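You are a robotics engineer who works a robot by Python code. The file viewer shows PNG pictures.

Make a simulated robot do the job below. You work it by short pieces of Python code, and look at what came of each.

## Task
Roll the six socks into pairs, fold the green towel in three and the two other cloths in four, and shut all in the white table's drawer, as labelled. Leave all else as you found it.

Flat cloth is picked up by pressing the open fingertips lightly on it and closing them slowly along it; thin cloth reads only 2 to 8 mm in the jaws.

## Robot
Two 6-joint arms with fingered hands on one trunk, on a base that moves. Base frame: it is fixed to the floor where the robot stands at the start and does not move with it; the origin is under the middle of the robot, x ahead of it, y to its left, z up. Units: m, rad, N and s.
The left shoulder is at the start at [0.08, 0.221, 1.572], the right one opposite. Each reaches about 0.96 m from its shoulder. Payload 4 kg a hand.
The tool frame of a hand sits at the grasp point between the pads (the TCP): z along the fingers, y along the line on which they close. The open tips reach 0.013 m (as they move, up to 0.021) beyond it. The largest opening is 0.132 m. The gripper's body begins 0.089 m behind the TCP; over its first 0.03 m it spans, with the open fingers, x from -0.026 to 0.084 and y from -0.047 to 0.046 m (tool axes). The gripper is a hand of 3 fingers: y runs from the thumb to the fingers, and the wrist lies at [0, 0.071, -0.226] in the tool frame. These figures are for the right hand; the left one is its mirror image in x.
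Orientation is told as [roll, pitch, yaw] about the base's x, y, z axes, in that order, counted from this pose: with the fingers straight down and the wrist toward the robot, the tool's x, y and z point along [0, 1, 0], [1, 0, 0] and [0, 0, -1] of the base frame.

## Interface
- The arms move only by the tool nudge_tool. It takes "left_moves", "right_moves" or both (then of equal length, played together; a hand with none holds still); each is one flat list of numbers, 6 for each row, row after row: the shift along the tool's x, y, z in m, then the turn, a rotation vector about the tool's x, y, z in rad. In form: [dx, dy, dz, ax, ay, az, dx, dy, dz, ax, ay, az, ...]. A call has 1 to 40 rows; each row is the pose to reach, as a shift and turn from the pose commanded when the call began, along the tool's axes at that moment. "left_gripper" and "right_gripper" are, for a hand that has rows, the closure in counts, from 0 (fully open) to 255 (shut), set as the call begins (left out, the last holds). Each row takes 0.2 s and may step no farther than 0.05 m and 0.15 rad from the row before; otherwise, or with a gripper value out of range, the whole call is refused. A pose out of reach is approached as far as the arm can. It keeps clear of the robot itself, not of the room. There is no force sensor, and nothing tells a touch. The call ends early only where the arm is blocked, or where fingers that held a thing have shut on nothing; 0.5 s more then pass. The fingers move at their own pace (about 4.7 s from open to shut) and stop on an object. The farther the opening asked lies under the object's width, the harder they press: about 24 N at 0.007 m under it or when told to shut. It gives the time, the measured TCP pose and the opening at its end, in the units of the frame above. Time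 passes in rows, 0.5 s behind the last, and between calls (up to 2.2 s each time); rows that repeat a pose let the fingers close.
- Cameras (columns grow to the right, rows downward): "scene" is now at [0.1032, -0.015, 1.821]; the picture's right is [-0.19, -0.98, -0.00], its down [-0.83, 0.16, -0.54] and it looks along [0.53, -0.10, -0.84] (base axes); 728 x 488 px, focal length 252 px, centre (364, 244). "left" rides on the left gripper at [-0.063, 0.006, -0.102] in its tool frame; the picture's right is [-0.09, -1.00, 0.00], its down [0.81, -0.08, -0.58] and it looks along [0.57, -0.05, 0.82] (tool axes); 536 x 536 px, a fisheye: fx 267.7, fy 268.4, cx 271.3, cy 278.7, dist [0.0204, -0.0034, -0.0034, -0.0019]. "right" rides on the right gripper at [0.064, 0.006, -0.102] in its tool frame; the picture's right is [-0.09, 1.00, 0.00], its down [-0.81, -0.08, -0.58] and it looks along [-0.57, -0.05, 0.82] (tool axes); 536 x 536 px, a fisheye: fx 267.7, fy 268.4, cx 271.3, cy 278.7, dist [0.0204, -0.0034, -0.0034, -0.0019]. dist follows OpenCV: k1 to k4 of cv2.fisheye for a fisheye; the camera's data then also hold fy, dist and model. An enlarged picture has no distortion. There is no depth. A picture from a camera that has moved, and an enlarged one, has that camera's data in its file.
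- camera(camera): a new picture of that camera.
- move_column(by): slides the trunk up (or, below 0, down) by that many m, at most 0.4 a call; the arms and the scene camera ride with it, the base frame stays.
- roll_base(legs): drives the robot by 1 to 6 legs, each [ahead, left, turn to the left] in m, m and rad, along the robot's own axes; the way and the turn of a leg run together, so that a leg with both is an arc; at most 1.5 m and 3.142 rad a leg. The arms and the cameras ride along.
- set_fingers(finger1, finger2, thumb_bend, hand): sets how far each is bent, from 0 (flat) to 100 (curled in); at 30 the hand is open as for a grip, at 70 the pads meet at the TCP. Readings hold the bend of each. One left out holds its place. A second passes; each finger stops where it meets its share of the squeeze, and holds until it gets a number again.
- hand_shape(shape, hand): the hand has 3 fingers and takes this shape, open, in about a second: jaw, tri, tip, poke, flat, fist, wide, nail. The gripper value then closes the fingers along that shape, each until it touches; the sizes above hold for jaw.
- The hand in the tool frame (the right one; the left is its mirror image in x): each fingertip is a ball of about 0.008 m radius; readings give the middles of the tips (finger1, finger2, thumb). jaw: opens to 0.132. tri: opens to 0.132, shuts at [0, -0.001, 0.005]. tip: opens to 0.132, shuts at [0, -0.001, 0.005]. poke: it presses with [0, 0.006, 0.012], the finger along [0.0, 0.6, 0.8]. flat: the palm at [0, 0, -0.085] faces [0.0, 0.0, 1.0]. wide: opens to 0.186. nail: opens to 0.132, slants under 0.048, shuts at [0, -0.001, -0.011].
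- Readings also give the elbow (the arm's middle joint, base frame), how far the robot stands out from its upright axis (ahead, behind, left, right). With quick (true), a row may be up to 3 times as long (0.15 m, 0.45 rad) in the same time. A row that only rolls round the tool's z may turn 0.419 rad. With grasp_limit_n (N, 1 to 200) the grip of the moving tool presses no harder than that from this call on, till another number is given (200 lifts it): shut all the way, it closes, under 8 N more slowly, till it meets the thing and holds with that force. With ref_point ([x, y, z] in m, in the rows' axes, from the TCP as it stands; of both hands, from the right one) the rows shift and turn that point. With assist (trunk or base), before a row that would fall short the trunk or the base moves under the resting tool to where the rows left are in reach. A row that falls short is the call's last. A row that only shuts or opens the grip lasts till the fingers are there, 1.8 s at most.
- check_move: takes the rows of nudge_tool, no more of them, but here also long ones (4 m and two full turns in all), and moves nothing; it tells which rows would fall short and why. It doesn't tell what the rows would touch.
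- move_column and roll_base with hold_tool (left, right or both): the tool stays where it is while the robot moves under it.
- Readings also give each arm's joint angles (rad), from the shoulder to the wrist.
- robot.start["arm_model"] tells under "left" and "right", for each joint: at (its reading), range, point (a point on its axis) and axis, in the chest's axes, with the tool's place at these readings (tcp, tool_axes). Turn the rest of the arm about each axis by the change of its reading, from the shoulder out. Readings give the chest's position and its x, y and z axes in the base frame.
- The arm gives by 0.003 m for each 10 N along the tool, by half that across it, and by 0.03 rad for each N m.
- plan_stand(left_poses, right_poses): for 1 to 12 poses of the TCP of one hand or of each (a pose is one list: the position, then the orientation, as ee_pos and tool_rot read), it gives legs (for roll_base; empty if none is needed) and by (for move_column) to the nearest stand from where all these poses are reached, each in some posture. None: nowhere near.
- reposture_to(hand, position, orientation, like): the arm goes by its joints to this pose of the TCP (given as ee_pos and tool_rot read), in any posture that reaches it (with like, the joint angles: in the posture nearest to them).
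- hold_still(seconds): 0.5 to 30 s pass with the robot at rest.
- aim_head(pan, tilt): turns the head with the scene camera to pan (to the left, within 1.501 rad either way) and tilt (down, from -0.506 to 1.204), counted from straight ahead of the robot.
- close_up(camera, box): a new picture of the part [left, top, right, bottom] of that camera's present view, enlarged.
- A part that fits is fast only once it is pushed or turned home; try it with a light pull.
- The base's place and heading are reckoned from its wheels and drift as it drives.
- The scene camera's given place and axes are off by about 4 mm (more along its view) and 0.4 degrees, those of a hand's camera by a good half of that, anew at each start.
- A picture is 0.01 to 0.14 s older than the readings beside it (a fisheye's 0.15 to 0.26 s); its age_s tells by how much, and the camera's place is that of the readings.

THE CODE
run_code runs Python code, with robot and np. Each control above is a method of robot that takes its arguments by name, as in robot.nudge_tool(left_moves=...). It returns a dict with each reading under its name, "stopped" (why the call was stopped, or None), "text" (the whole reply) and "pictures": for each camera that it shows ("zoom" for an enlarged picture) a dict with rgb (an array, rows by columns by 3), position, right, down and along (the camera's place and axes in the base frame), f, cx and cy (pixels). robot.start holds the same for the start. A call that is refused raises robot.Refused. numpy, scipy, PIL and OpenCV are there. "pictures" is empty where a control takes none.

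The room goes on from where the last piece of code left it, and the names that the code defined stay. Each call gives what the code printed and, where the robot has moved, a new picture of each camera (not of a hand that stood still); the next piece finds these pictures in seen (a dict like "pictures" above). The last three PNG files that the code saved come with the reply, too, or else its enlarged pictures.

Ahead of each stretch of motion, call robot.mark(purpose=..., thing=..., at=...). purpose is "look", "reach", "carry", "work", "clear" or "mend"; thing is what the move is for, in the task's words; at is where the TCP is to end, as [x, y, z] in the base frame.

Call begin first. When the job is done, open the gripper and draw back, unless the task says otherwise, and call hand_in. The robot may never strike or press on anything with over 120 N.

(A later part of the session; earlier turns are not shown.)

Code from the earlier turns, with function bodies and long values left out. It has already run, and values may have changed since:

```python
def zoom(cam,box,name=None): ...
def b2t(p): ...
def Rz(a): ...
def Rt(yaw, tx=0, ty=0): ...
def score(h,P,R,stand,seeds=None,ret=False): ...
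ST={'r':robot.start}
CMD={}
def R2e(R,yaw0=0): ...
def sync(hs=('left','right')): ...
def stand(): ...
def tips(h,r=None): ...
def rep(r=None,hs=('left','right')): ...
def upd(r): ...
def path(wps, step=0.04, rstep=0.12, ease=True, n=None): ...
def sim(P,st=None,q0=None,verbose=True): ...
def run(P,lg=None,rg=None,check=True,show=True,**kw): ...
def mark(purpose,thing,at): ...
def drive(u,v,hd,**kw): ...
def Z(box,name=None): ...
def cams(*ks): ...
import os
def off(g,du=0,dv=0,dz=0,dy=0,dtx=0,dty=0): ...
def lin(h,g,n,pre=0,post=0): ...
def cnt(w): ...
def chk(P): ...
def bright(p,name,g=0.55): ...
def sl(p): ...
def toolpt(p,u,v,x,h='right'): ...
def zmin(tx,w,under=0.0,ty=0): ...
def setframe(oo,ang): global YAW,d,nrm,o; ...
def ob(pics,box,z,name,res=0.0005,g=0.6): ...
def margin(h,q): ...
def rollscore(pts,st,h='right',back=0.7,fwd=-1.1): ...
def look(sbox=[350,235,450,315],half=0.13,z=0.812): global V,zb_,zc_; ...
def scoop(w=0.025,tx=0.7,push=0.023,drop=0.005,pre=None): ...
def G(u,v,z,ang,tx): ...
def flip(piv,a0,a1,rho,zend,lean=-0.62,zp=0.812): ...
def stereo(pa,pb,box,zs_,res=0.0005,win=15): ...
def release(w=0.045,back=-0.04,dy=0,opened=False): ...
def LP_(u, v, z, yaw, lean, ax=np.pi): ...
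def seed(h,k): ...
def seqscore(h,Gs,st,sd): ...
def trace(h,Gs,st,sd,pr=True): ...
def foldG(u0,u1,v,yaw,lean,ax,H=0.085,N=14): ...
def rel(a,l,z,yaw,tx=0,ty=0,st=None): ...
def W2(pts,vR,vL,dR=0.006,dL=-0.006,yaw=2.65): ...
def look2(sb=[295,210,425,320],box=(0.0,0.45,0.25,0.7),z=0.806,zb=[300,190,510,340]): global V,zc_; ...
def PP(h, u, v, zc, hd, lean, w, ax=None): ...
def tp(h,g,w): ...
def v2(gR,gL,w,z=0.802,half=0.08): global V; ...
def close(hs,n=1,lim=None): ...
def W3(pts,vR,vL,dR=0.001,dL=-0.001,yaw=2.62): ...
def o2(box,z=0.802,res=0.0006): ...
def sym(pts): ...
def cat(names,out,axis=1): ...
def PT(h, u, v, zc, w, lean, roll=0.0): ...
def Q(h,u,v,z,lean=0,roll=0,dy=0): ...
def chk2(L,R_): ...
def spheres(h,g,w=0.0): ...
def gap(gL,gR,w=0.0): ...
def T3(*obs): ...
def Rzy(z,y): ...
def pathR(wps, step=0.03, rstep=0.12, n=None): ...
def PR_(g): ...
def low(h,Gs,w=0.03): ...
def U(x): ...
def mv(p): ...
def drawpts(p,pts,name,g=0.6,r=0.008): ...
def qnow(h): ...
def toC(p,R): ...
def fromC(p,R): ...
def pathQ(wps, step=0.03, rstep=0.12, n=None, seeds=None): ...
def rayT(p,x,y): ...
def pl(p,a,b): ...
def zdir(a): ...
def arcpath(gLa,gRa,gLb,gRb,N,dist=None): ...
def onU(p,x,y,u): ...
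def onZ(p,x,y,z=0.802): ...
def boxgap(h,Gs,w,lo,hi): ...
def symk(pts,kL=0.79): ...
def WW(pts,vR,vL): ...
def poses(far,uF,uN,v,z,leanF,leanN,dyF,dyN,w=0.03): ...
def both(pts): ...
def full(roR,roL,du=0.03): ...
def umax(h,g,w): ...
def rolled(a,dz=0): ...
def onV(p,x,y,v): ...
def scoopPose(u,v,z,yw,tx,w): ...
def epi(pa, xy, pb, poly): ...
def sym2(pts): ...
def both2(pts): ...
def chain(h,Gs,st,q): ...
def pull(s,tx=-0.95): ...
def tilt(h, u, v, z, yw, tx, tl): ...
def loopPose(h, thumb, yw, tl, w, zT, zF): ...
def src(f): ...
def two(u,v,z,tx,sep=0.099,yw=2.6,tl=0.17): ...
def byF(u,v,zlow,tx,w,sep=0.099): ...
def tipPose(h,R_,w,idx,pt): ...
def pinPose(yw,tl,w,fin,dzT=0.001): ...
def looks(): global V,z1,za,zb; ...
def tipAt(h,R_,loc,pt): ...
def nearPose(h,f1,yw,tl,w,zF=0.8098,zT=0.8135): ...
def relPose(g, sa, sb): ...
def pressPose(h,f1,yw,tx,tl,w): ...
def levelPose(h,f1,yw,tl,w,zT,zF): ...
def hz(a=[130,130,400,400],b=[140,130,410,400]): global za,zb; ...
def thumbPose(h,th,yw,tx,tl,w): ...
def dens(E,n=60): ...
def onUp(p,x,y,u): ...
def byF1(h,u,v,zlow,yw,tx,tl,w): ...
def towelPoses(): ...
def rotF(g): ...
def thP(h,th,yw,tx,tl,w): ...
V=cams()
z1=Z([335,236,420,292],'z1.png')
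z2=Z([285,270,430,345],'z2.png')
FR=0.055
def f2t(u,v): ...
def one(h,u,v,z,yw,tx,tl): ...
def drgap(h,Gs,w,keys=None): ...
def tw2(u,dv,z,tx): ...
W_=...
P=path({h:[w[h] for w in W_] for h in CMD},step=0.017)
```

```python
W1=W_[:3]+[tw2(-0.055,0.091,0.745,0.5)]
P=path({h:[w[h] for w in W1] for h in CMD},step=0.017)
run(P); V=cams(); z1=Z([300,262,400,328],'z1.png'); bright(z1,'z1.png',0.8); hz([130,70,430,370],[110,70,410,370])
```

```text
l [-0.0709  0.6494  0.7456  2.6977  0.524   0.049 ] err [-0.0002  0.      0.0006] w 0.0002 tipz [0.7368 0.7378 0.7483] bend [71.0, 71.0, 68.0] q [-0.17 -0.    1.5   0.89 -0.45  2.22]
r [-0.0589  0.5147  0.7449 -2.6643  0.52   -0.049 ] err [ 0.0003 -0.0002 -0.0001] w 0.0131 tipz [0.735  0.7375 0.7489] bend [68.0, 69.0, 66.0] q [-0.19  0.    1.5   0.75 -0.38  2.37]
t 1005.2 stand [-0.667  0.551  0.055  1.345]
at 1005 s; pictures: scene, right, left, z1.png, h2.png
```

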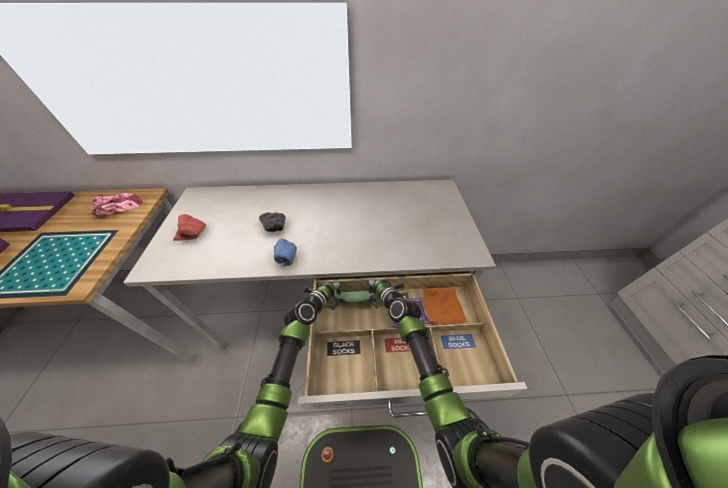

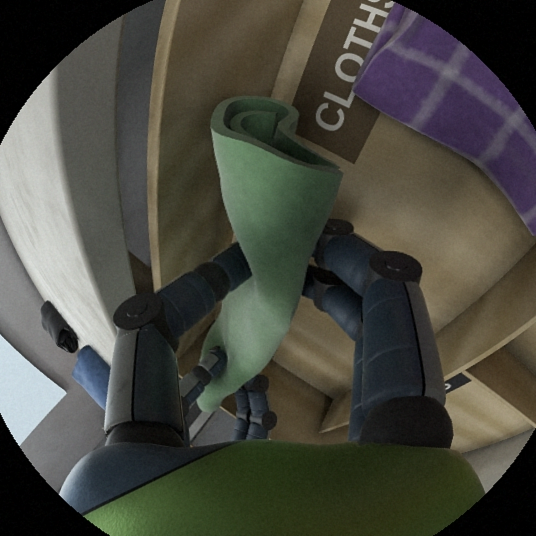

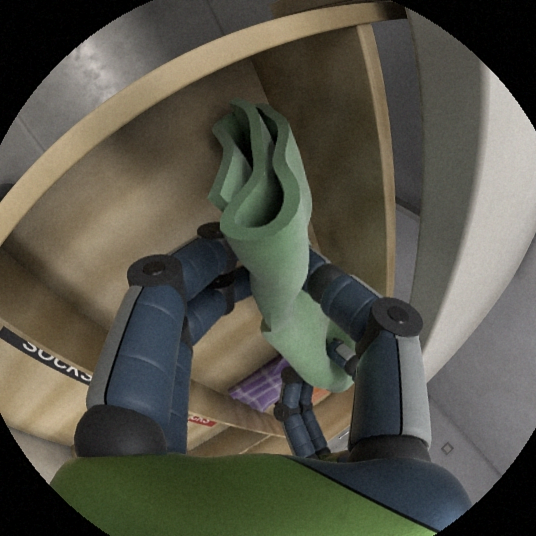

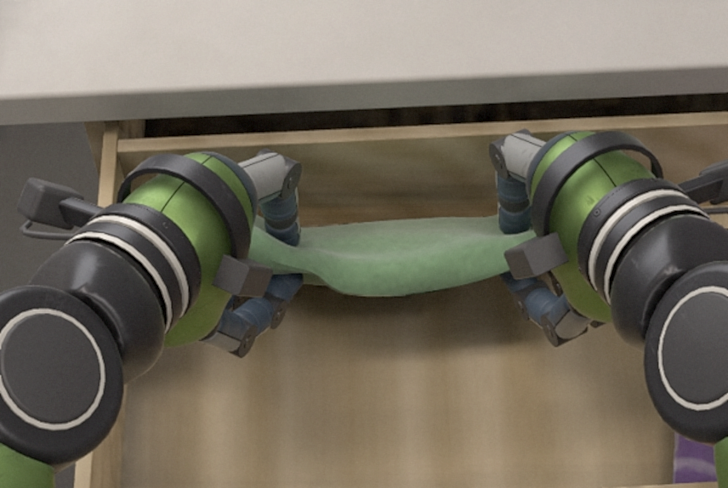

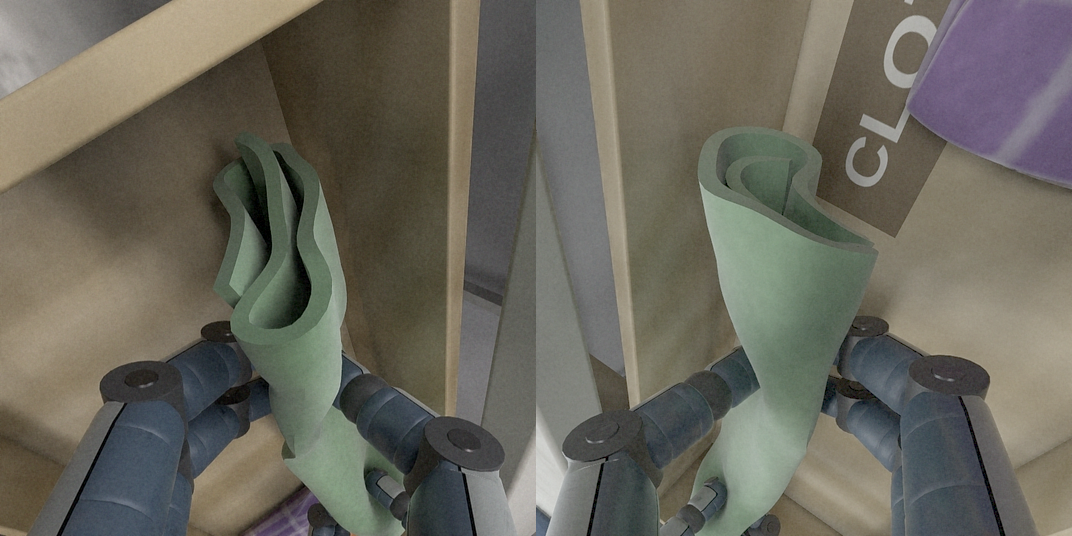

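```python
W1=[tw2(-0.048,0.091,0.741,0.52),tw2(-0.054,0.091,0.729,0.52),tw2(-0.069,0.091,0.713,0.5),tw2(-0.09,0.091,0.698,0.45)]
P=path({h:[w[h] for w in W1] for h in CMD},step=0.011); ok,_=sim(P)
for h in P: print(drgap(h,P[h],0.005))
if ok:
    run(P); V=cams(); z1=Z([300,268,400,334],'z1.png'); bright(z1,'z1.png',0.8); hz([130,70,430,370],[110,70,410,370])
```

```text
sim left rows 8 margin,row,joint (np.float64(0.39), 7, 1) max dq 0.07 lowest elbow/wrist 0.867  [] end [-0.19 -0.04  1.42  0.97 -0.39  2.11]
 sim right rows 8 margin,row,joint (np.float64(0.39), 6, 1) max dq 0.07 lowest elbow/wrist 0.867  [] end [-0.21 -0.04  1.42  0.82 -0.32  2.29]
{'back': 0.035, 'top': 0.036, 'div': 0.021, 'floor': 0.007, 'sideR': 0.515, 'sideL': 0.014, 'front': 0.112, 'd1': 0.323, 'd2': 0.131}
{'back': 0.03, 'top': 0.031, 'div': 0.024, 'floor': 0.007, 'sideR': 0.272, 'sideL': 0.191, 'front': 0.111, 'd1': 0.126, 'd2': 0.03}
l [-0.1056  0.65    0.6981  2.6987  0.475   0.052 ] err [-0.      0.0006  0.0001] w 0.0004 tipz [0.6894 0.6904 0.7001] bend [71.0, 71.0, 68.0] q [-0.18 -0.05  1.43  0.98 -0.4   2.11]
r [-0.094   0.5145  0.6983 -2.6663  0.47   -0.047 ] err [ 0.0002 -0.0004  0.0003] w 0.0127 tipz [0.6888 0.6912 0.7017] bend [68.0, 69.0, 66.0] q [-0.22 -0.04  1.43  0.8  -0.32  2.32]
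t 1007.6 stand [-0.667  0.551  0.055  1.345]
at 1008 s; pictures: scene, right, left, z1.png, h2.png
```

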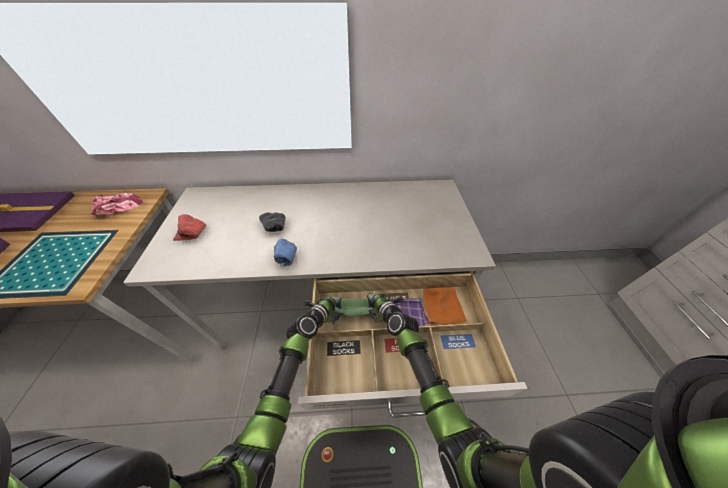

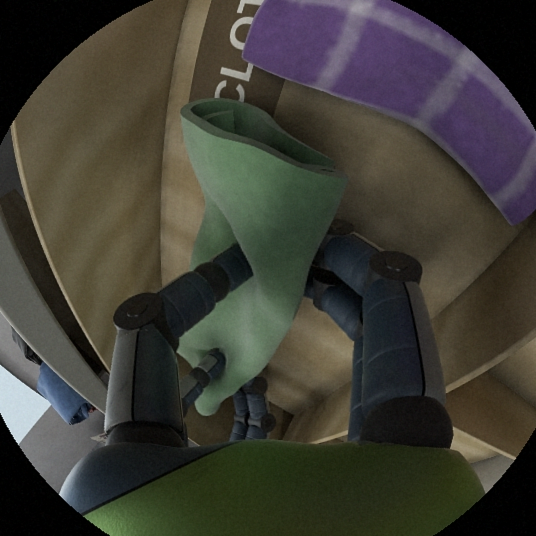

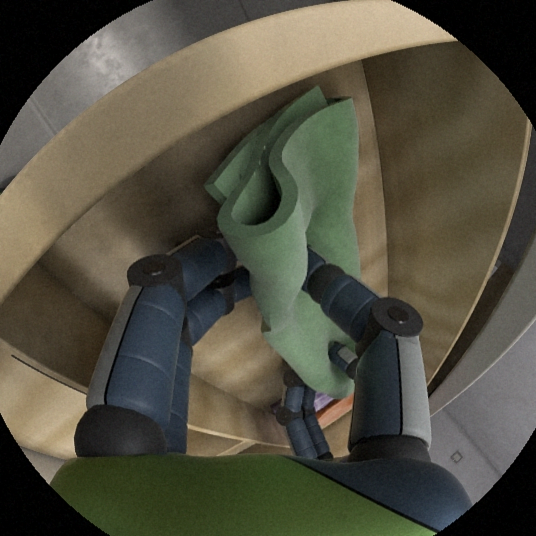

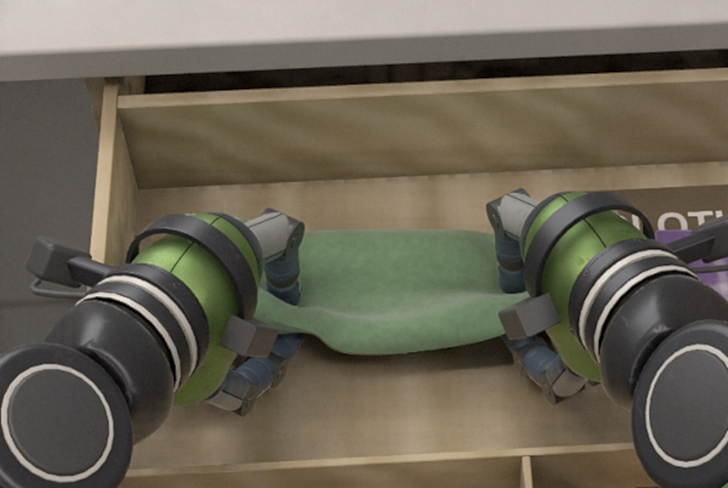

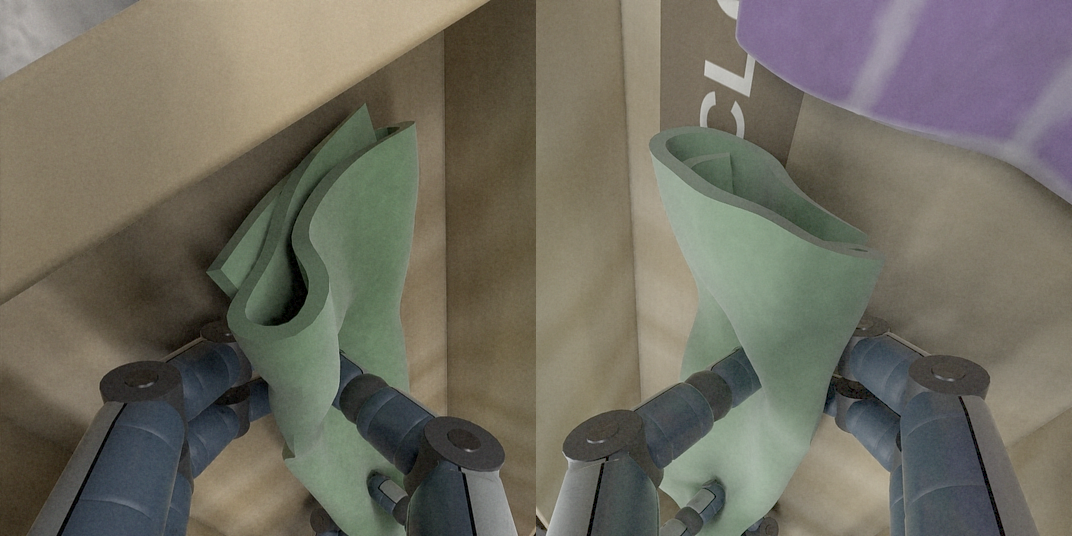

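```python
def thP(h,th,yw,tx,tl,w):
    R_=Rz(FR)@Rt(*tilt(h,0,0,0,yw,tx,tl)[3:]); return tipAt(h,R_,np.array([0,-(w/2+0.008),0.004]),th)
wE=0.046; P={}
for h,yw0,yw1,w0_,dv_ in(('left',2.62,2.66,0.003,-0.012),('right',2.70,2.70,0.008,0.004)):
    e0=tips(h,ST['r'])[2]; G_=[]
    for i in range(8):
        s_=(i+1)/8; w=min(wE,w0_+0.0056*(i+0.7)); G_.append(thP(h,e0+np.array([-0.004*s_,dv_*s_,0.001*s_]),yw0+(yw1-yw0)*s_,0.45-0.27*s_,0.05,w))
    P[h]=np.array(G_); print(h,tp(h,G_[-1],wE).round(3).tolist(),[min(drgap(h,[g],min(wE,w0_+0.0056*(i+1)),('div','sideL','floor','d2')).values()) for i,g in enumerate(G_)],drgap(h,G_[-1:],wE))
ok,_=sim(P)
```

```text
left [[-0.146, 0.667, 0.687], [-0.156, 0.645, 0.688], [-0.096, 0.631, 0.7]] [0.007, 0.006, 0.005, 0.004, 0.004, 0.004, 0.005, 0.006] {'back': 0.066, 'top': 0.074, 'div': 0.011, 'floor': 0.006, 'sideR': 0.501, 'sideL': 0.026, 'front': 0.154, 'd1': 0.312, 'd2': 0.121}
right [[-0.136, 0.485, 0.689], [-0.147, 0.506, 0.69], [-0.088, 0.524, 0.702]] [0.007, 0.006, 0.005, 0.005, 0.004, 0.005, 0.006, 0.008] {'back': 0.063, 'top': 0.071, 'div': 0.013, 'floor': 0.008, 'sideR': 0.298, 'sideL': 0.185, 'front': 0.155, 'd1': 0.145, 'd2': 0.02}
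 sim left rows 8 margin,row,joint (np.float64(0.24), 7, 5) max dq 0.13 lowest elbow/wrist 0.873  [] end [-0.26  0.01  1.48  0.34 -0.63  2.76]
 sim right rows 8 margin,row,joint (np.float64(0.22), 7, 5) max dq 0.10 lowest elbow/wrist 0.875  [] end [-0.24  0.01  1.48  0.32 -0.63  2.79]
at 1008 s; pictures: none, as the robot has not moved
```

```python
mark('clear','green towel',P['left'][-1])
run(P,lg=cnt(wE),rg=cnt(wE)); V=cams(); z1=Z([300,268,400,334],'z1.png'); bright(z1,'z1.png',0.8); hz([130,70,430,370],[110,70,410,370])
```

```text
l [-0.1243  0.645   0.699   2.7217  0.204   0.042 ] err [0.0002 0.0007 0.0002] w 0.0462 tipz [0.6871 0.6881 0.7018] bend [56.0, 56.0, 56.0] q [-0.26  0.    1.49  0.34 -0.63  2.75]
r [-0.1153  0.5083  0.7009 -2.6533  0.199  -0.042 ] err [ 0.     -0.0012  0.0004] w 0.0462 tipz [0.6906 0.6907 0.7031] bend [56.0, 56.0, 56.0] q [-0.24  0.    1.5   0.31 -0.64  2.79]
t 1009.6 stand [-0.667  0.551  0.055  1.345]
at 1010 s; pictures: scene, right, left, z1.png, h2.png
```

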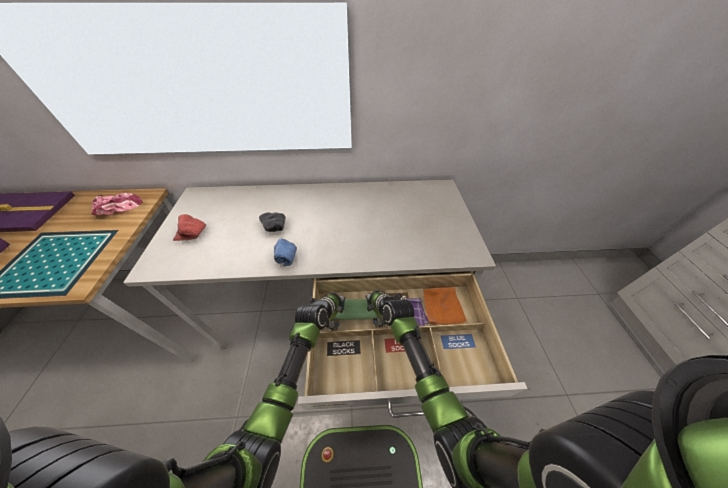

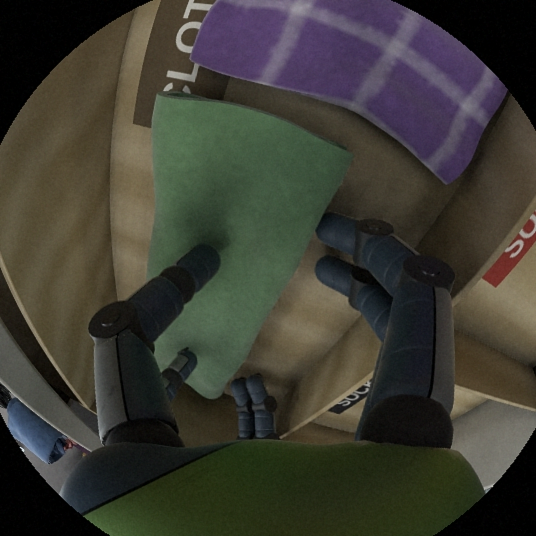

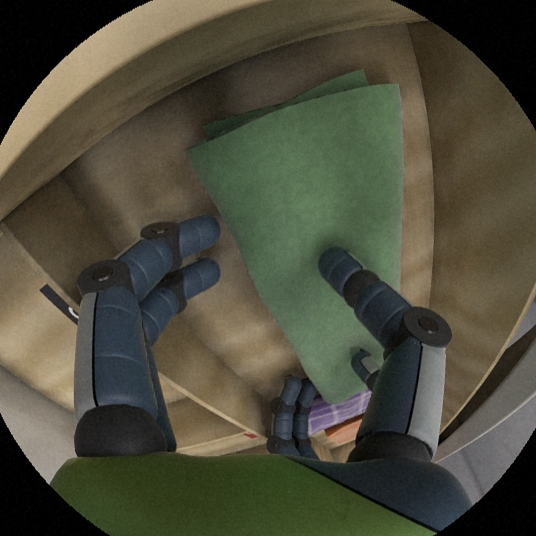

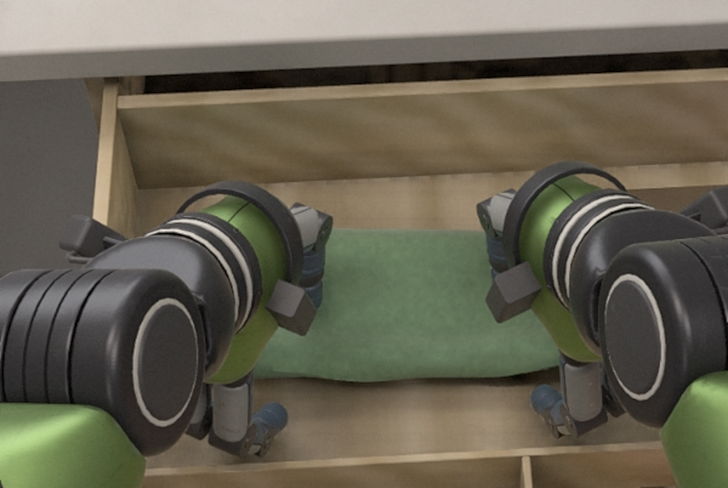

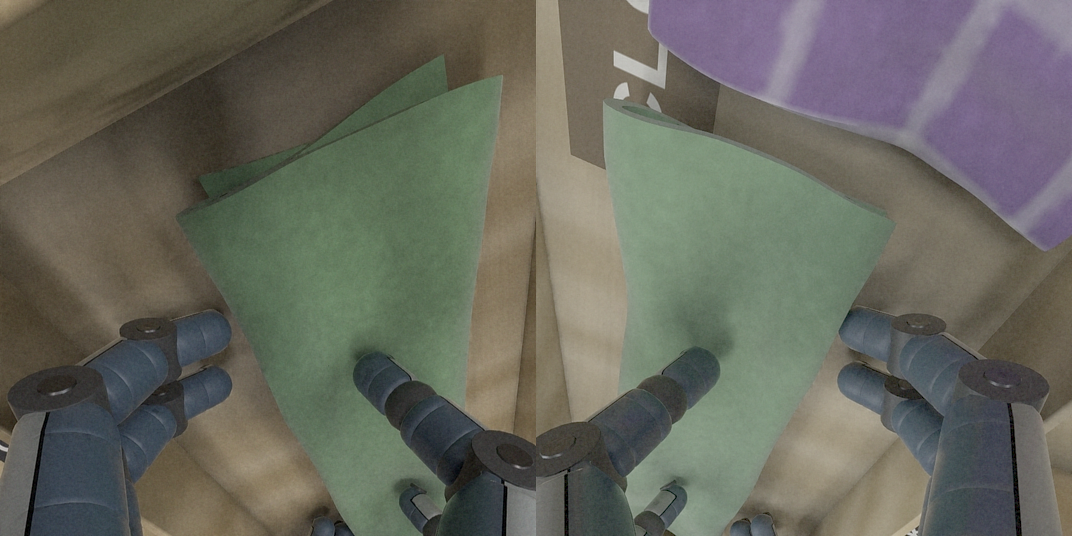

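```python
zb_=Z([262,232,308,272],'s1.png'); bright(zb_,'s1.png',0.7)
zk_=Z([250,203,296,241],'s2.png'); bright(zk_,'s2.png',0.45)
zr_=Z([165,207,215,247],'s3.png'); bright(zr_,'s3.png',0.7)
```

```text
at 1010 s; pictures: s1.png, s2.png, s3.png
```

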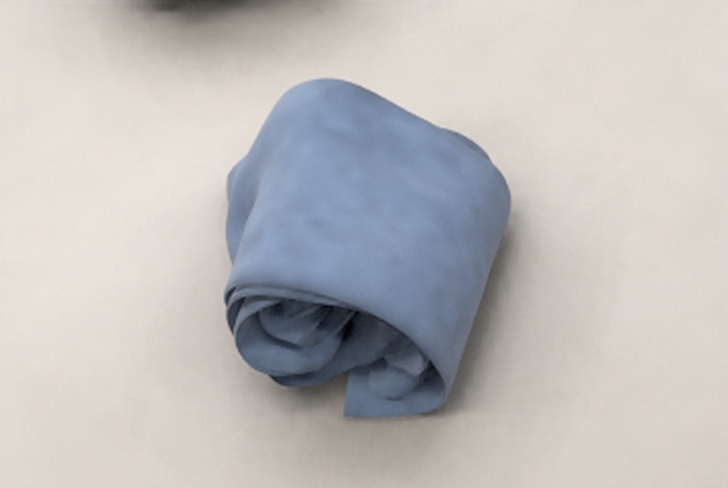

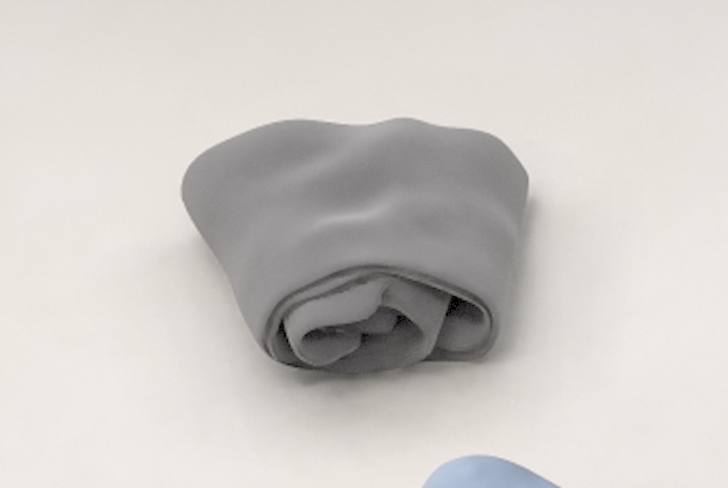

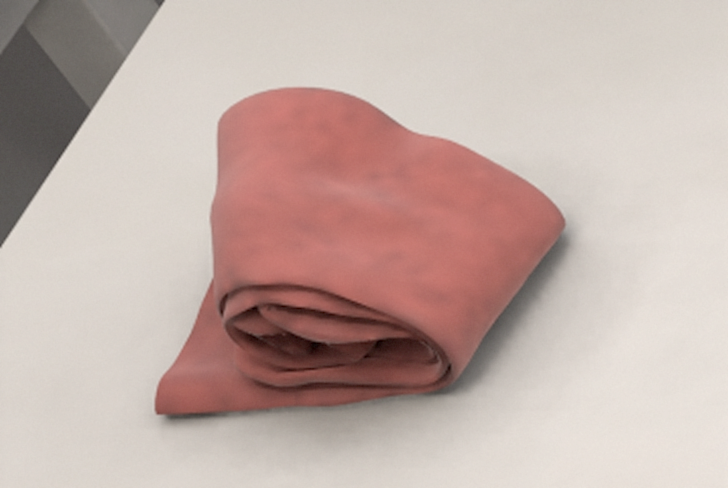

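```python
ob(zb_,(0.0,0.22,0.76,0.98),0.802,'l.png',0.0005,0.8); ob(zb_,(0.0,0.22,0.76,0.98),0.835,'r.png',0.0005,0.8); cat(['l.png','r.png'],'h.png'); os.remove('l.png'); os.remove('r.png')
sd=[np.array([-0.2,0.6,1.0,0.45,-1.0,1.6]),qnow('left')]
for ln in(0,0.15,0.3,0.45):
    g=Q('left',0.09,0.855,0.816,lean=ln,dy=-0.1); print('pick',ln,g.round(2),score('left',g[:3],Rt(*g[3:]),stand(),sd,True))
for st_ in(stand(),np.array([-0.72,0.45,0.055,1.345]),np.array([-0.72,0.35,0.055,1.345])):
  for dy in(-0.6,-0.3,0):
    o_=[]
    for z_ in(0.85,0.69):
        g=Q('left',-0.27,0.205,z_,lean=0.15,dy=dy); s_,q_=score('left',g[:3],Rt(*g[3:]),st_,sd,True); o_.append(round(float(s_),2))
    print(st_.round(2),dy,o_,None if q_ is None else q_.round(2))
```

```text
pick 0 [0.09 0.86 0.82 1.47 0.   0.  ] (np.float64(-0.28019904716924593), None)
pick 0.15 [ 0.09  0.86  0.82  1.47 -0.01 -0.15] (np.float64(-0.1312336330407864), None)
pick 0.3 [ 0.09  0.86  0.82  1.48 -0.03 -0.3 ] (np.float64(-0.021498453540884588), array([ 0.1765,  0.9893,  0.2785,  0.7459, -1.3317,  0.9228]))
pick 0.45 [ 0.09  0.86  0.82  1.48 -0.04 -0.45] (np.float64(0.41723864570967056), array([ 0.1883,  0.7463,  0.7172,  0.7734, -1.3812,  0.9441]))
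[-0.67  0.55  0.05  1.34] -0.6 [0.67, -0.16] None
[-0.67  0.55  0.05  1.34] -0.3 [0.78, -0.08] None
[-0.67  0.55  0.05  1.34] 0 [0.5, -0.03] None
[-0.72  0.45  0.06  1.34] -0.6 [0.48, 0.25] [-0.87  0.66  0.55  0.67 -1.06  1.45]
[-0.72  0.45  0.06  1.34] -0.3 [0.64, 0.43] [-0.88  0.56  0.73  0.63 -0.92  1.75]
[-0.72  0.45  0.06  1.34] 0 [0.65, 0.54] [-0.91  0.49  0.84  0.51 -0.76  2.09]
[-0.72  0.35  0.06  1.34] -0.6 [0.31, 0.7] [-0.73  0.36  1.06  0.63 -1.31  1.47]
[-0.72  0.35  0.06  1.34] -0.3 [0.49, 0.73] [-0.74  0.3   1.14  0.62 -1.13  1.72]
[-0.72  0.35  0.06  1.34] 0 [0.65, 0.67] [-0.76  0.24  1.21  0.54 -0.94  2.02]
at 1010 s; pictures: h.png
```

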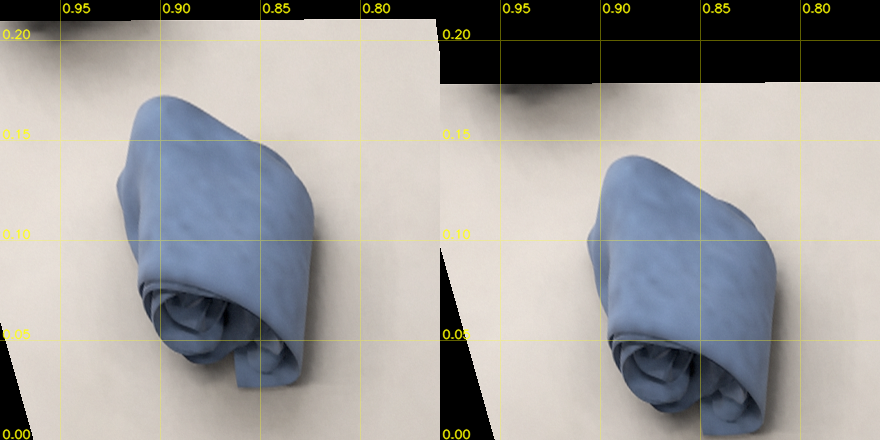

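```python
sdd=[np.array([-0.2,0.6,1.0,0.45,-1.0,1.6]),np.array([0.1,0.2,1.4,0.6,-1.4,1.3])]
def sc_(h,g,st_): return round(float(score(h,g[:3],Rt(*g[3:]),np.array(st_),sdd)),2)
for cz_ in(1.345,1.29):
  for su_ in(-0.42,-0.38,-0.34):
    st_=[su_,1.10,0.055,cz_]
    print('A',st_,[sc_('left',Q('left',0.245,1.275,z_,lean=ln),st_) for z_ in(0.816,0.96) for ln in(0,0.2)],[sc_('right',Q('right',0.275,0.93,z_,lean=ln),st_) for z_ in(0.816,0.96) for ln in(0,0.2)])
  for su_ in(-0.70,-0.66,-0.62):
   for sv in(0.82,0.9):
    st_=[su_,sv,0.055,cz_]
    print('B',st_,[sc_('right',Q('right',-0.29,0.61,z_,lean=ln),st_) for z_ in(0.69,0.88) for ln in(0,0.2)],[sc_('right',Q('right',0.072,0.86,0.816,lean=ln),st_) for ln in(0.2,0.35,0.5)])
  for su_ in(-0.74,-0.70,-0.66):
    st_=[su_,0.30,0.055,cz_]
    print('C',st_,[sc_('left',Q('left',-0.28,0.41,z_,lean=ln),st_) for z_ in(0.69,0.88) for ln in(0,0.2)],[sc_('right',Q('right',-0.27,0.205,z_,lean=ln),st_) for z_ in(0.69,0.88) for ln in(0.2,0.4)])
```

```text
A [-0.42, 1.1, 0.055, 1.345] [0.39, 0.47, 0.11, 0.19] [0.4, 0.48, 0.11, 0.19]
A [-0.38, 1.1, 0.055, 1.345] [0.32, 0.42, 0.04, 0.14] [0.32, 0.42, 0.05, 0.14]
A [-0.34, 1.1, 0.055, 1.345] [0.26, 0.38, -0.02, 0.09] [0.27, 0.38, -0.02, 0.09]
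B [-0.7, 0.82, 0.055, 1.345] [0.3, 0.18, -0.15, 0.07] [-0.06, 0.29, 0.51]
B [-0.7, 0.9, 0.055, 1.345] [0.2, 0.26, -0.43, -0.19] [0.13, 0.48, 0.65]
B [-0.66, 0.82, 0.055, 1.345] [0.19, 0.08, -0.18, 0.06] [0.42, 0.63, 0.77]
B [-0.66, 0.9, 0.055, 1.345] [0.17, 0.17, -0.52, -0.27] [0.58, 0.76, 0.88]
B [-0.62, 0.82, 0.055, 1.345] [0.09, -0.02, -0.2, 0.01] [0.71, 0.84, 0.84]
B [-0.62, 0.9, 0.055, 1.345] [0.14, 0.08, -0.61, -0.36] [0.63, 0.73, 0.77]
C [-0.74, 0.3, 0.055, 1.345] [0.48, 0.37, 0.13, 0.28] [0.33, 0.22, 0.29, 0.26]
C [-0.7, 0.3, 0.055, 1.345] [0.38, 0.26, 0.13, 0.28] [0.23, 0.12, 0.28, 0.15]
C [-0.66, 0.3, 0.055, 1.345] [0.27, 0.16, 0.13, 0.21] [0.12, 0.02, 0.17, 0.03]
A [-0.42, 1.1, 0.055, 1.29] [0.27, 0.36, 0.02, 0.1] [0.28, 0.36, 0.02, 0.1]
A [-0.38, 1.1, 0.055, 1.29] [0.2, 0.31, -0.09, 0.04] [0.21, 0.31, -0.08, 0.05]
A [-0.34, 1.1, 0.055, 1.29] [0.15, 0.27, -0.19, -0.01] [0.15, 0.27, -0.19, -0.01]
B [-0.7, 0.82, 0.055, 1.29] [0.22, 0.17, -0.38, -0.11] [0.24, 0.54, 0.71]
B [-0.7, 0.9, 0.055, 1.29] [0.08, 0.19, -0.67, -0.42] [0.45, 0.68, 0.82]
B [-0.66, 0.82, 0.055, 1.29] [0.18, 0.06, -0.43, -0.15] [0.63, 0.77, 0.87]
B [-0.66, 0.9, 0.055, 1.29] [0.05, 0.15, -0.77, -0.52] [0.58, 0.66, 0.76]
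B [-0.62, 0.82, 0.055, 1.29] [0.08, -0.04, -0.48, -0.17] [0.62, 0.71, 0.83]
B [-0.62, 0.9, 0.055, 1.29] [0.02, 0.06, -0.89, -0.64] [0.51, 0.61, 0.72]
C [-0.74, 0.3, 0.055, 1.29] [0.43, 0.35, 0.02, 0.15] [0.32, 0.2, 0.15, 0.26]
C [-0.7, 0.3, 0.055, 1.29] [0.37, 0.25, 0.0, 0.15] [0.21, 0.1, 0.16, 0.15]
C [-0.66, 0.3, 0.055, 1.29] [0.26, 0.14, 0.0, 0.15] [0.11, -0.01, 0.14, 0.06]
at 1010 s; pictures: none, as the robot has not moved
```

```python
stA=np.array([-0.45,1.10,0.055,1.345]); s0=stand()
pre={'left':relPose(Q('left',0.22,1.275,0.945,lean=0.2),stA,s0),'right':relPose(Q('right',0.255,0.93,0.945,lean=0.2),stA,s0)}
u1_={h:off(CMD[h],du=-0.002,dz=0.04,dy=(-0.05 if h=='left' else 0.05)) for h in CMD}
u2_={h:np.r_[-0.11,0.75*CMD[h][1]+0.25*pre[h][1],0.85,0.6*CMD[h][3:]+0.4*pre[h][3:]] for h in CMD}
P=path({h:[u1_[h],u2_[h],pre[h]] for h in CMD},step=0.028,rstep=0.12); ok,_=sim(P); print(chk(P),len(P['left']))
ws=np.minimum(0.132,0.046+0.0056*np.arange(1,len(P['left'])+1))
for h in P: print(h,[min(drgap(h,[g],w,('back','top','sideL','div')).values()) for g,w in zip(P[h],ws)])
print([gap(a,b,w)[0] for a,b,w in zip(P['left'],P['right'],ws)])
```

```text
sim left rows 15 margin,row,joint (np.float64(0.22), 14, 4) max dq 0.13 lowest elbow/wrist 0.922  [] end [-0.02  0.56  1.47  0.72 -1.79  1.72]
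 sim right rows 15 margin,row,joint (np.float64(0.22), 0, 5) max dq 0.13 lowest elbow/wrist 0.924  [] end [ 0.1   0.6   1.41  0.73 -1.78  1.69]
True 15
left [0.009, 0.023, 0.032, 0.038, 0.051, 0.07, 0.09, 0.098, 0.105, 0.112, 0.118, 0.121, 0.125, 0.127, 0.129]
right [0.011, 0.025, 0.044, 0.067, 0.082, 0.09, 0.098, 0.104, 0.108, 0.112, 0.116, 0.121, 0.125, 0.127, 0.129]
[0.067, 0.068, 0.065, 0.063, 0.064, 0.066, 0.072, 0.08, 0.09, 0.102, 0.115, 0.13, 0.146, 0.163, 0.168]
at 1010 s; pictures: scene
```

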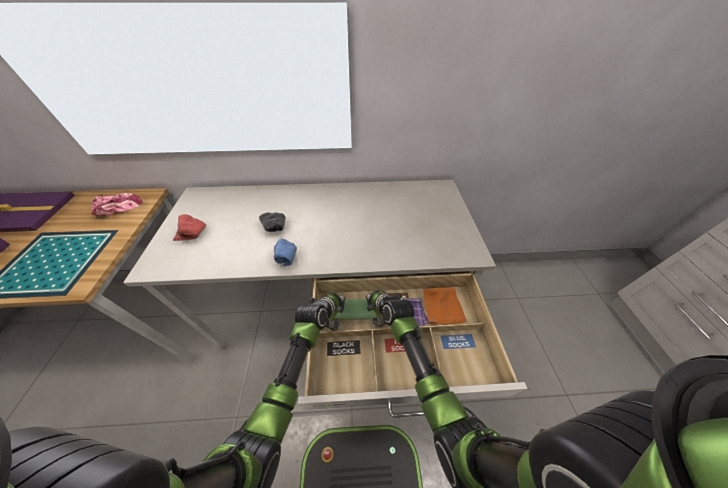

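```python
run(P,lg=0,rg=0)
z1=Z([300,268,490,340],'z1.png'); bright(z1,'z1.png',0.8)
mark('reach','red socks and black socks',[0.245,1.275,0.82])
r=drive(*stA[:3]); print(r['stopped']); upd(robot.hold_still(seconds=0.5)); sync(); rep()
V=cams()
ob(V['left'],(0.14,0.38,1.15,1.41),0.82,'l.png',0.0005,0.9); ob(V['right'],(0.16,0.40,0.80,1.06),0.82,'r.png',0.0005,0.4); cat(['l.png','r.png'],'h.png'); os.remove('l.png'); os.remove('r.png')
```

```text
l [ 0.0022  0.7258  0.9451  1.5697  0.004  -0.195 ] err [-0.0006  0.0004  0.0002] w 0.1309 tipz [0.9422 0.9374 0.9416] bend [30.0, 30.0, 31.0] q [-0.01  0.56  1.49  0.73 -1.8   1.72]
r [ 0.0378  0.3803  0.9461 -1.5663 -0.002   0.202 ] err [ 0.0001 -0.0001  0.0012] w 0.1313 tipz [0.9442 0.9386 0.9419] bend [30.0, 30.0, 26.0] q [ 0.1   0.59  1.43  0.73 -1.79  1.7 ]
t 1013.1 stand [-0.667  0.551  0.055  1.345]
None
l [ 0.2219  1.2672  0.9451  1.5787  0.004  -0.195 ] err [0. 0. 0.] w 0.1309 tipz [0.9422 0.9374 0.9416] bend [30.0, 30.0, 31.0] q [-0.01  0.56  1.49  0.73 -1.8   1.73]
r [ 0.26    0.9224  0.9458 -1.5593 -0.002   0.202 ] err [0. 0. 0.] w 0.1313 tipz [0.9439 0.9383 0.9416] bend [30.0, 30.0, 26.0] q [ 0.1   0.59  1.44  0.73 -1.79  1.7 ]
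t 1017.1 stand [-0.447  1.091  0.056  1.345]
at 1017 s; pictures: scene, right, left, z1.png, h.png
```

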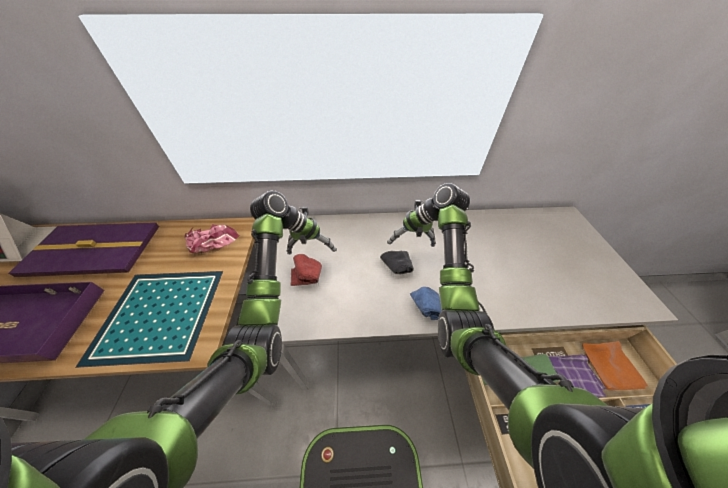

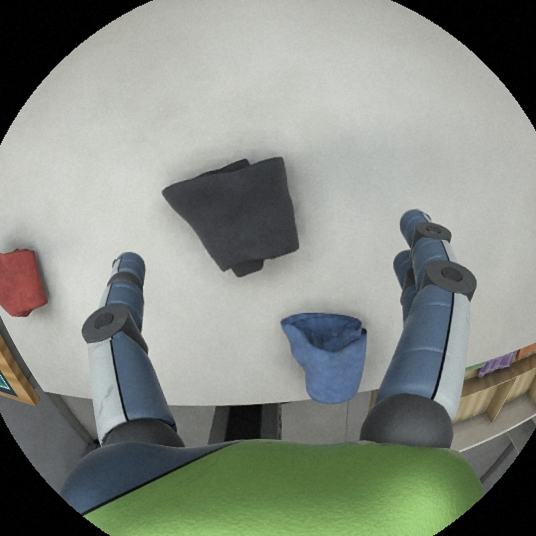

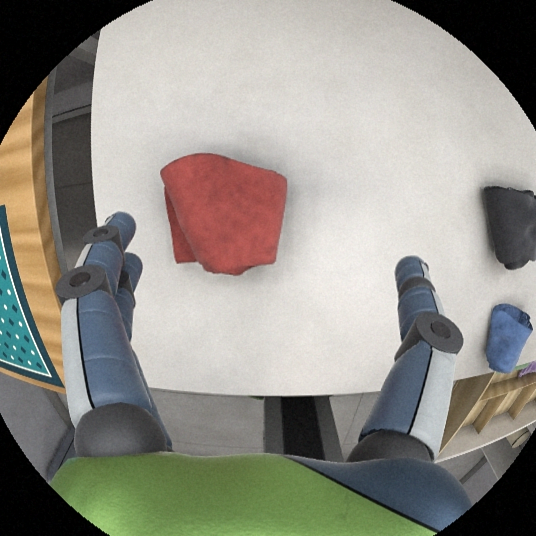

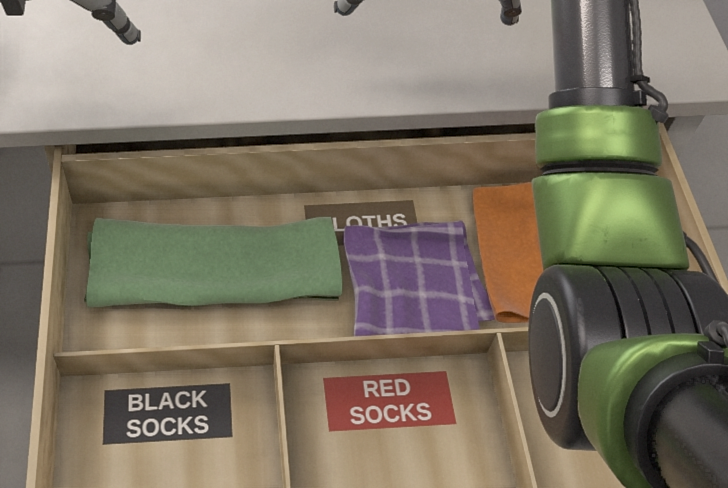

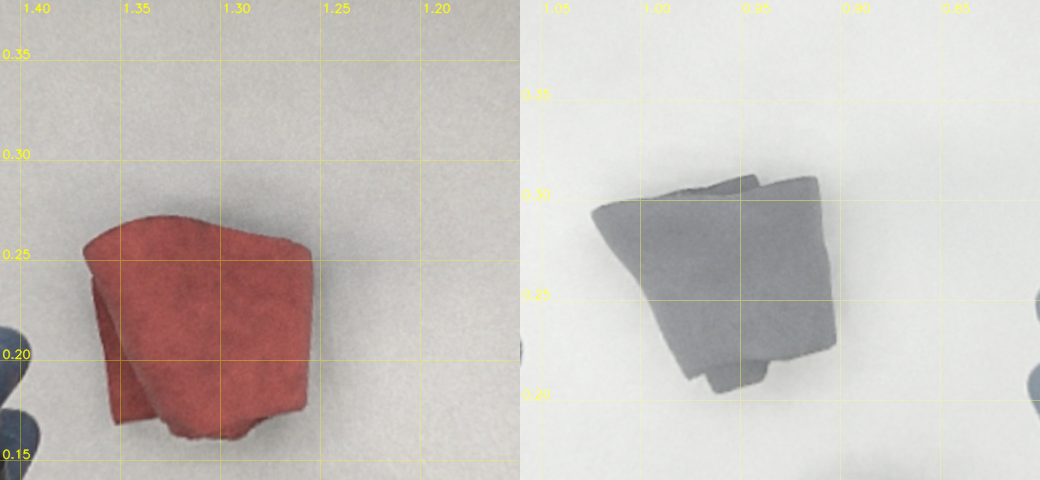

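```python
za=zoom('right',[145,130,320,305],'za.png'); zb=zoom('left',[140,125,315,300],'zb.png'); bright(za,'za.png',0.4); bright(zb,'zb.png',0.8)
cat(['zb.png','za.png'],'h2.png'); os.remove('za.png'); os.remove('zb.png')
zk_=Z([374,243,422,283],'s2.png'); bright(zk_,'s2.png',0.4)
zr_=Z([281,248,331,294],'s3.png'); bright(zr_,'s3.png',0.7)
```

```text
at 1017 s; pictures: h2.png, s2.png, s3.png
```

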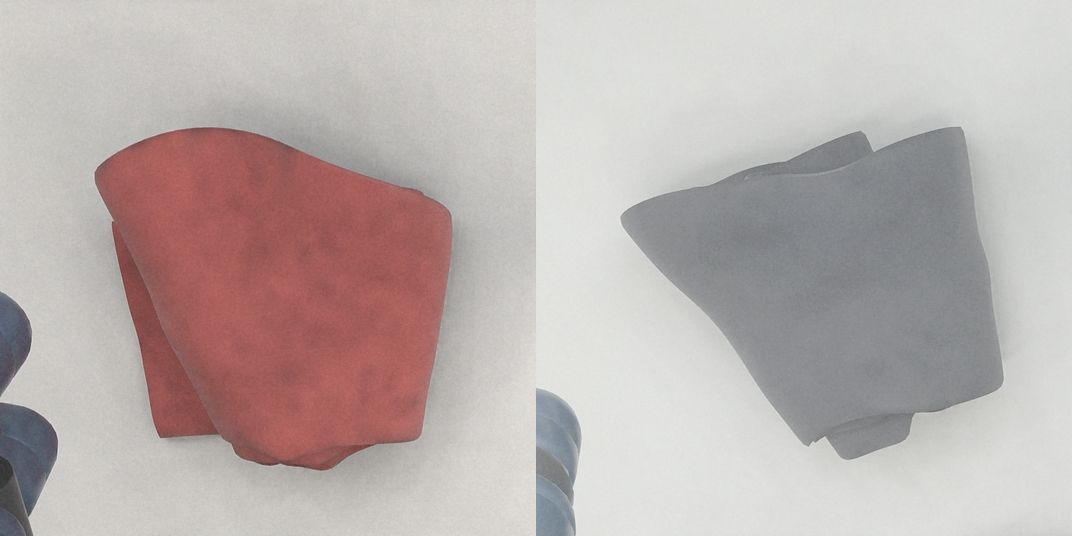

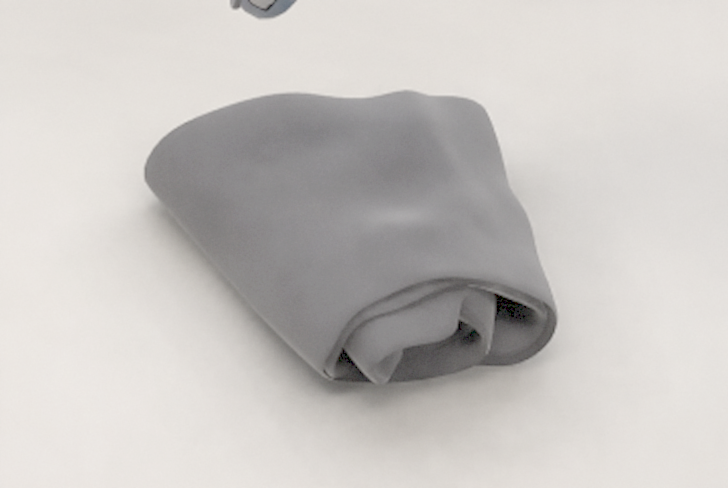

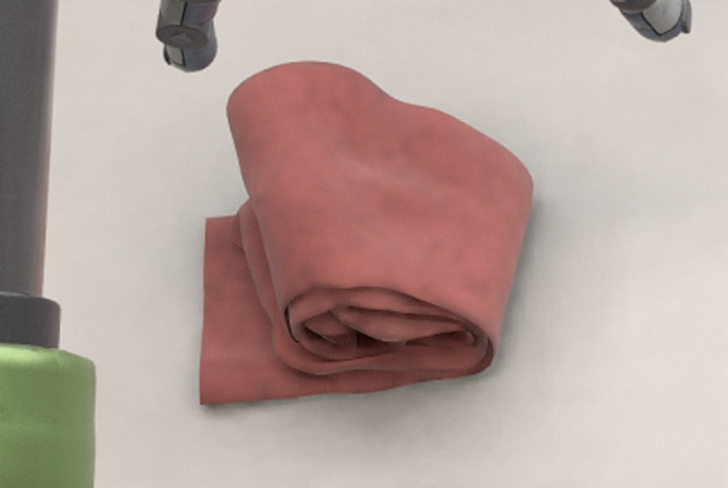

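```python
print('cuff',onZ(zb,160,437,0.803),onZ(zb,113,222,0.803),onZ(zr_,201,404,0.803),onZ(zr_,206,218,0.803))
wR_=0.106; wK=0.112
def QQ(h,u,v,z,lean,dy):
    R_=Rz(dy)@Rt(*Q(h,0,0,0,lean=lean)[3:]); return np.r_[u,v,z,R2e(R_,(1.57 if h=='left' else -1.57)+dy)]
gRed=QQ('left',0.216,1.297,0.8178,0.08,0.12); gBlk=QQ('right',0.260,0.952,0.8185,0.08,0.22)
print(tp('left',gRed,wR_).round(3),tp('right',gBlk,wK).round(3))
P=path({'left':[off(gRed,dz=0.065,dv=0.008),off(gRed,dz=0.035,dv=0.006)],'right':[off(gBlk,dz=0.065),off(gBlk,dz=0.035)]},step=0.02); ok,_=sim(P)
if ok:
    run(P,lg=cnt(wR_),rg=cnt(wK)); V=cams()
    ob(V['left'],(0.10,0.34,1.17,1.43),0.803,'l.png',0.0005,0.9); ob(V['right'],(0.14,0.38,0.82,1.08),0.815,'r.png',0.0005,0.4); cat(['l.png','r.png'],'h.png'); os.remove('l.png'); os.remove('r.png')
    print(tips('left',ST['r']).round(4),tips('right',ST['r']).round(4))
    zr_=Z([275,238,335,298],'s3.png'); bright(zr_,'s3.png',0.7)
```

```text
cuff [0.1605 1.3576 0.803 ] [0.2395 1.3699 0.803 ] [0.1552 1.3561 0.803 ] [0.2333 1.3698 0.803 ]
[[0.221 1.359 0.814]
 [0.197 1.356 0.812]
 [0.224 1.236 0.813]] [[0.286 0.892 0.814]
 [0.263 0.887 0.813]
 [0.246 1.015 0.814]]
 sim left rows 7 margin,row,joint (np.float64(0.22), 0, 4) max dq 0.04 lowest elbow/wrist 1.045  [] end [ 0.04  0.55  1.24  0.7  -1.66  1.67]
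 sim right rows 7 margin,row,joint (np.float64(0.18), 2, 4) max dq 0.08 lowest elbow/wrist 1.061  [] end [ 0.05  0.68  1.01  0.71 -1.73  1.43]
l [ 0.2158  1.303   0.8531  1.6907  0.     -0.077 ] err [-0.0002  0.      0.0003] w 0.1066 tipz [0.8498 0.8463 0.8484] bend [38.0, 38.0, 38.0] q [ 0.04  0.54  1.25  0.7  -1.66  1.68]
r [ 0.2602  0.9526  0.8537 -1.3503  0.002   0.08  ] err [0.0002 0.0006 0.0002] w 0.1121 tipz [0.8496 0.8477 0.8504] bend [36.0, 36.0, 36.0] q [ 0.05  0.67  1.03  0.71 -1.74  1.44]
t 1019.0 stand [-0.447  1.091  0.056  1.345]
[[0.2211 1.3652 0.8498]
 [0.1967 1.3627 0.8463]
 [0.223  1.2406 0.8484]] [[0.2864 0.8927 0.8496]
 [0.2624 0.8879 0.8477]
 [0.2462 1.0168 0.8504]]
at 1019 s; pictures: scene, right, left, h.png, s3.png
```

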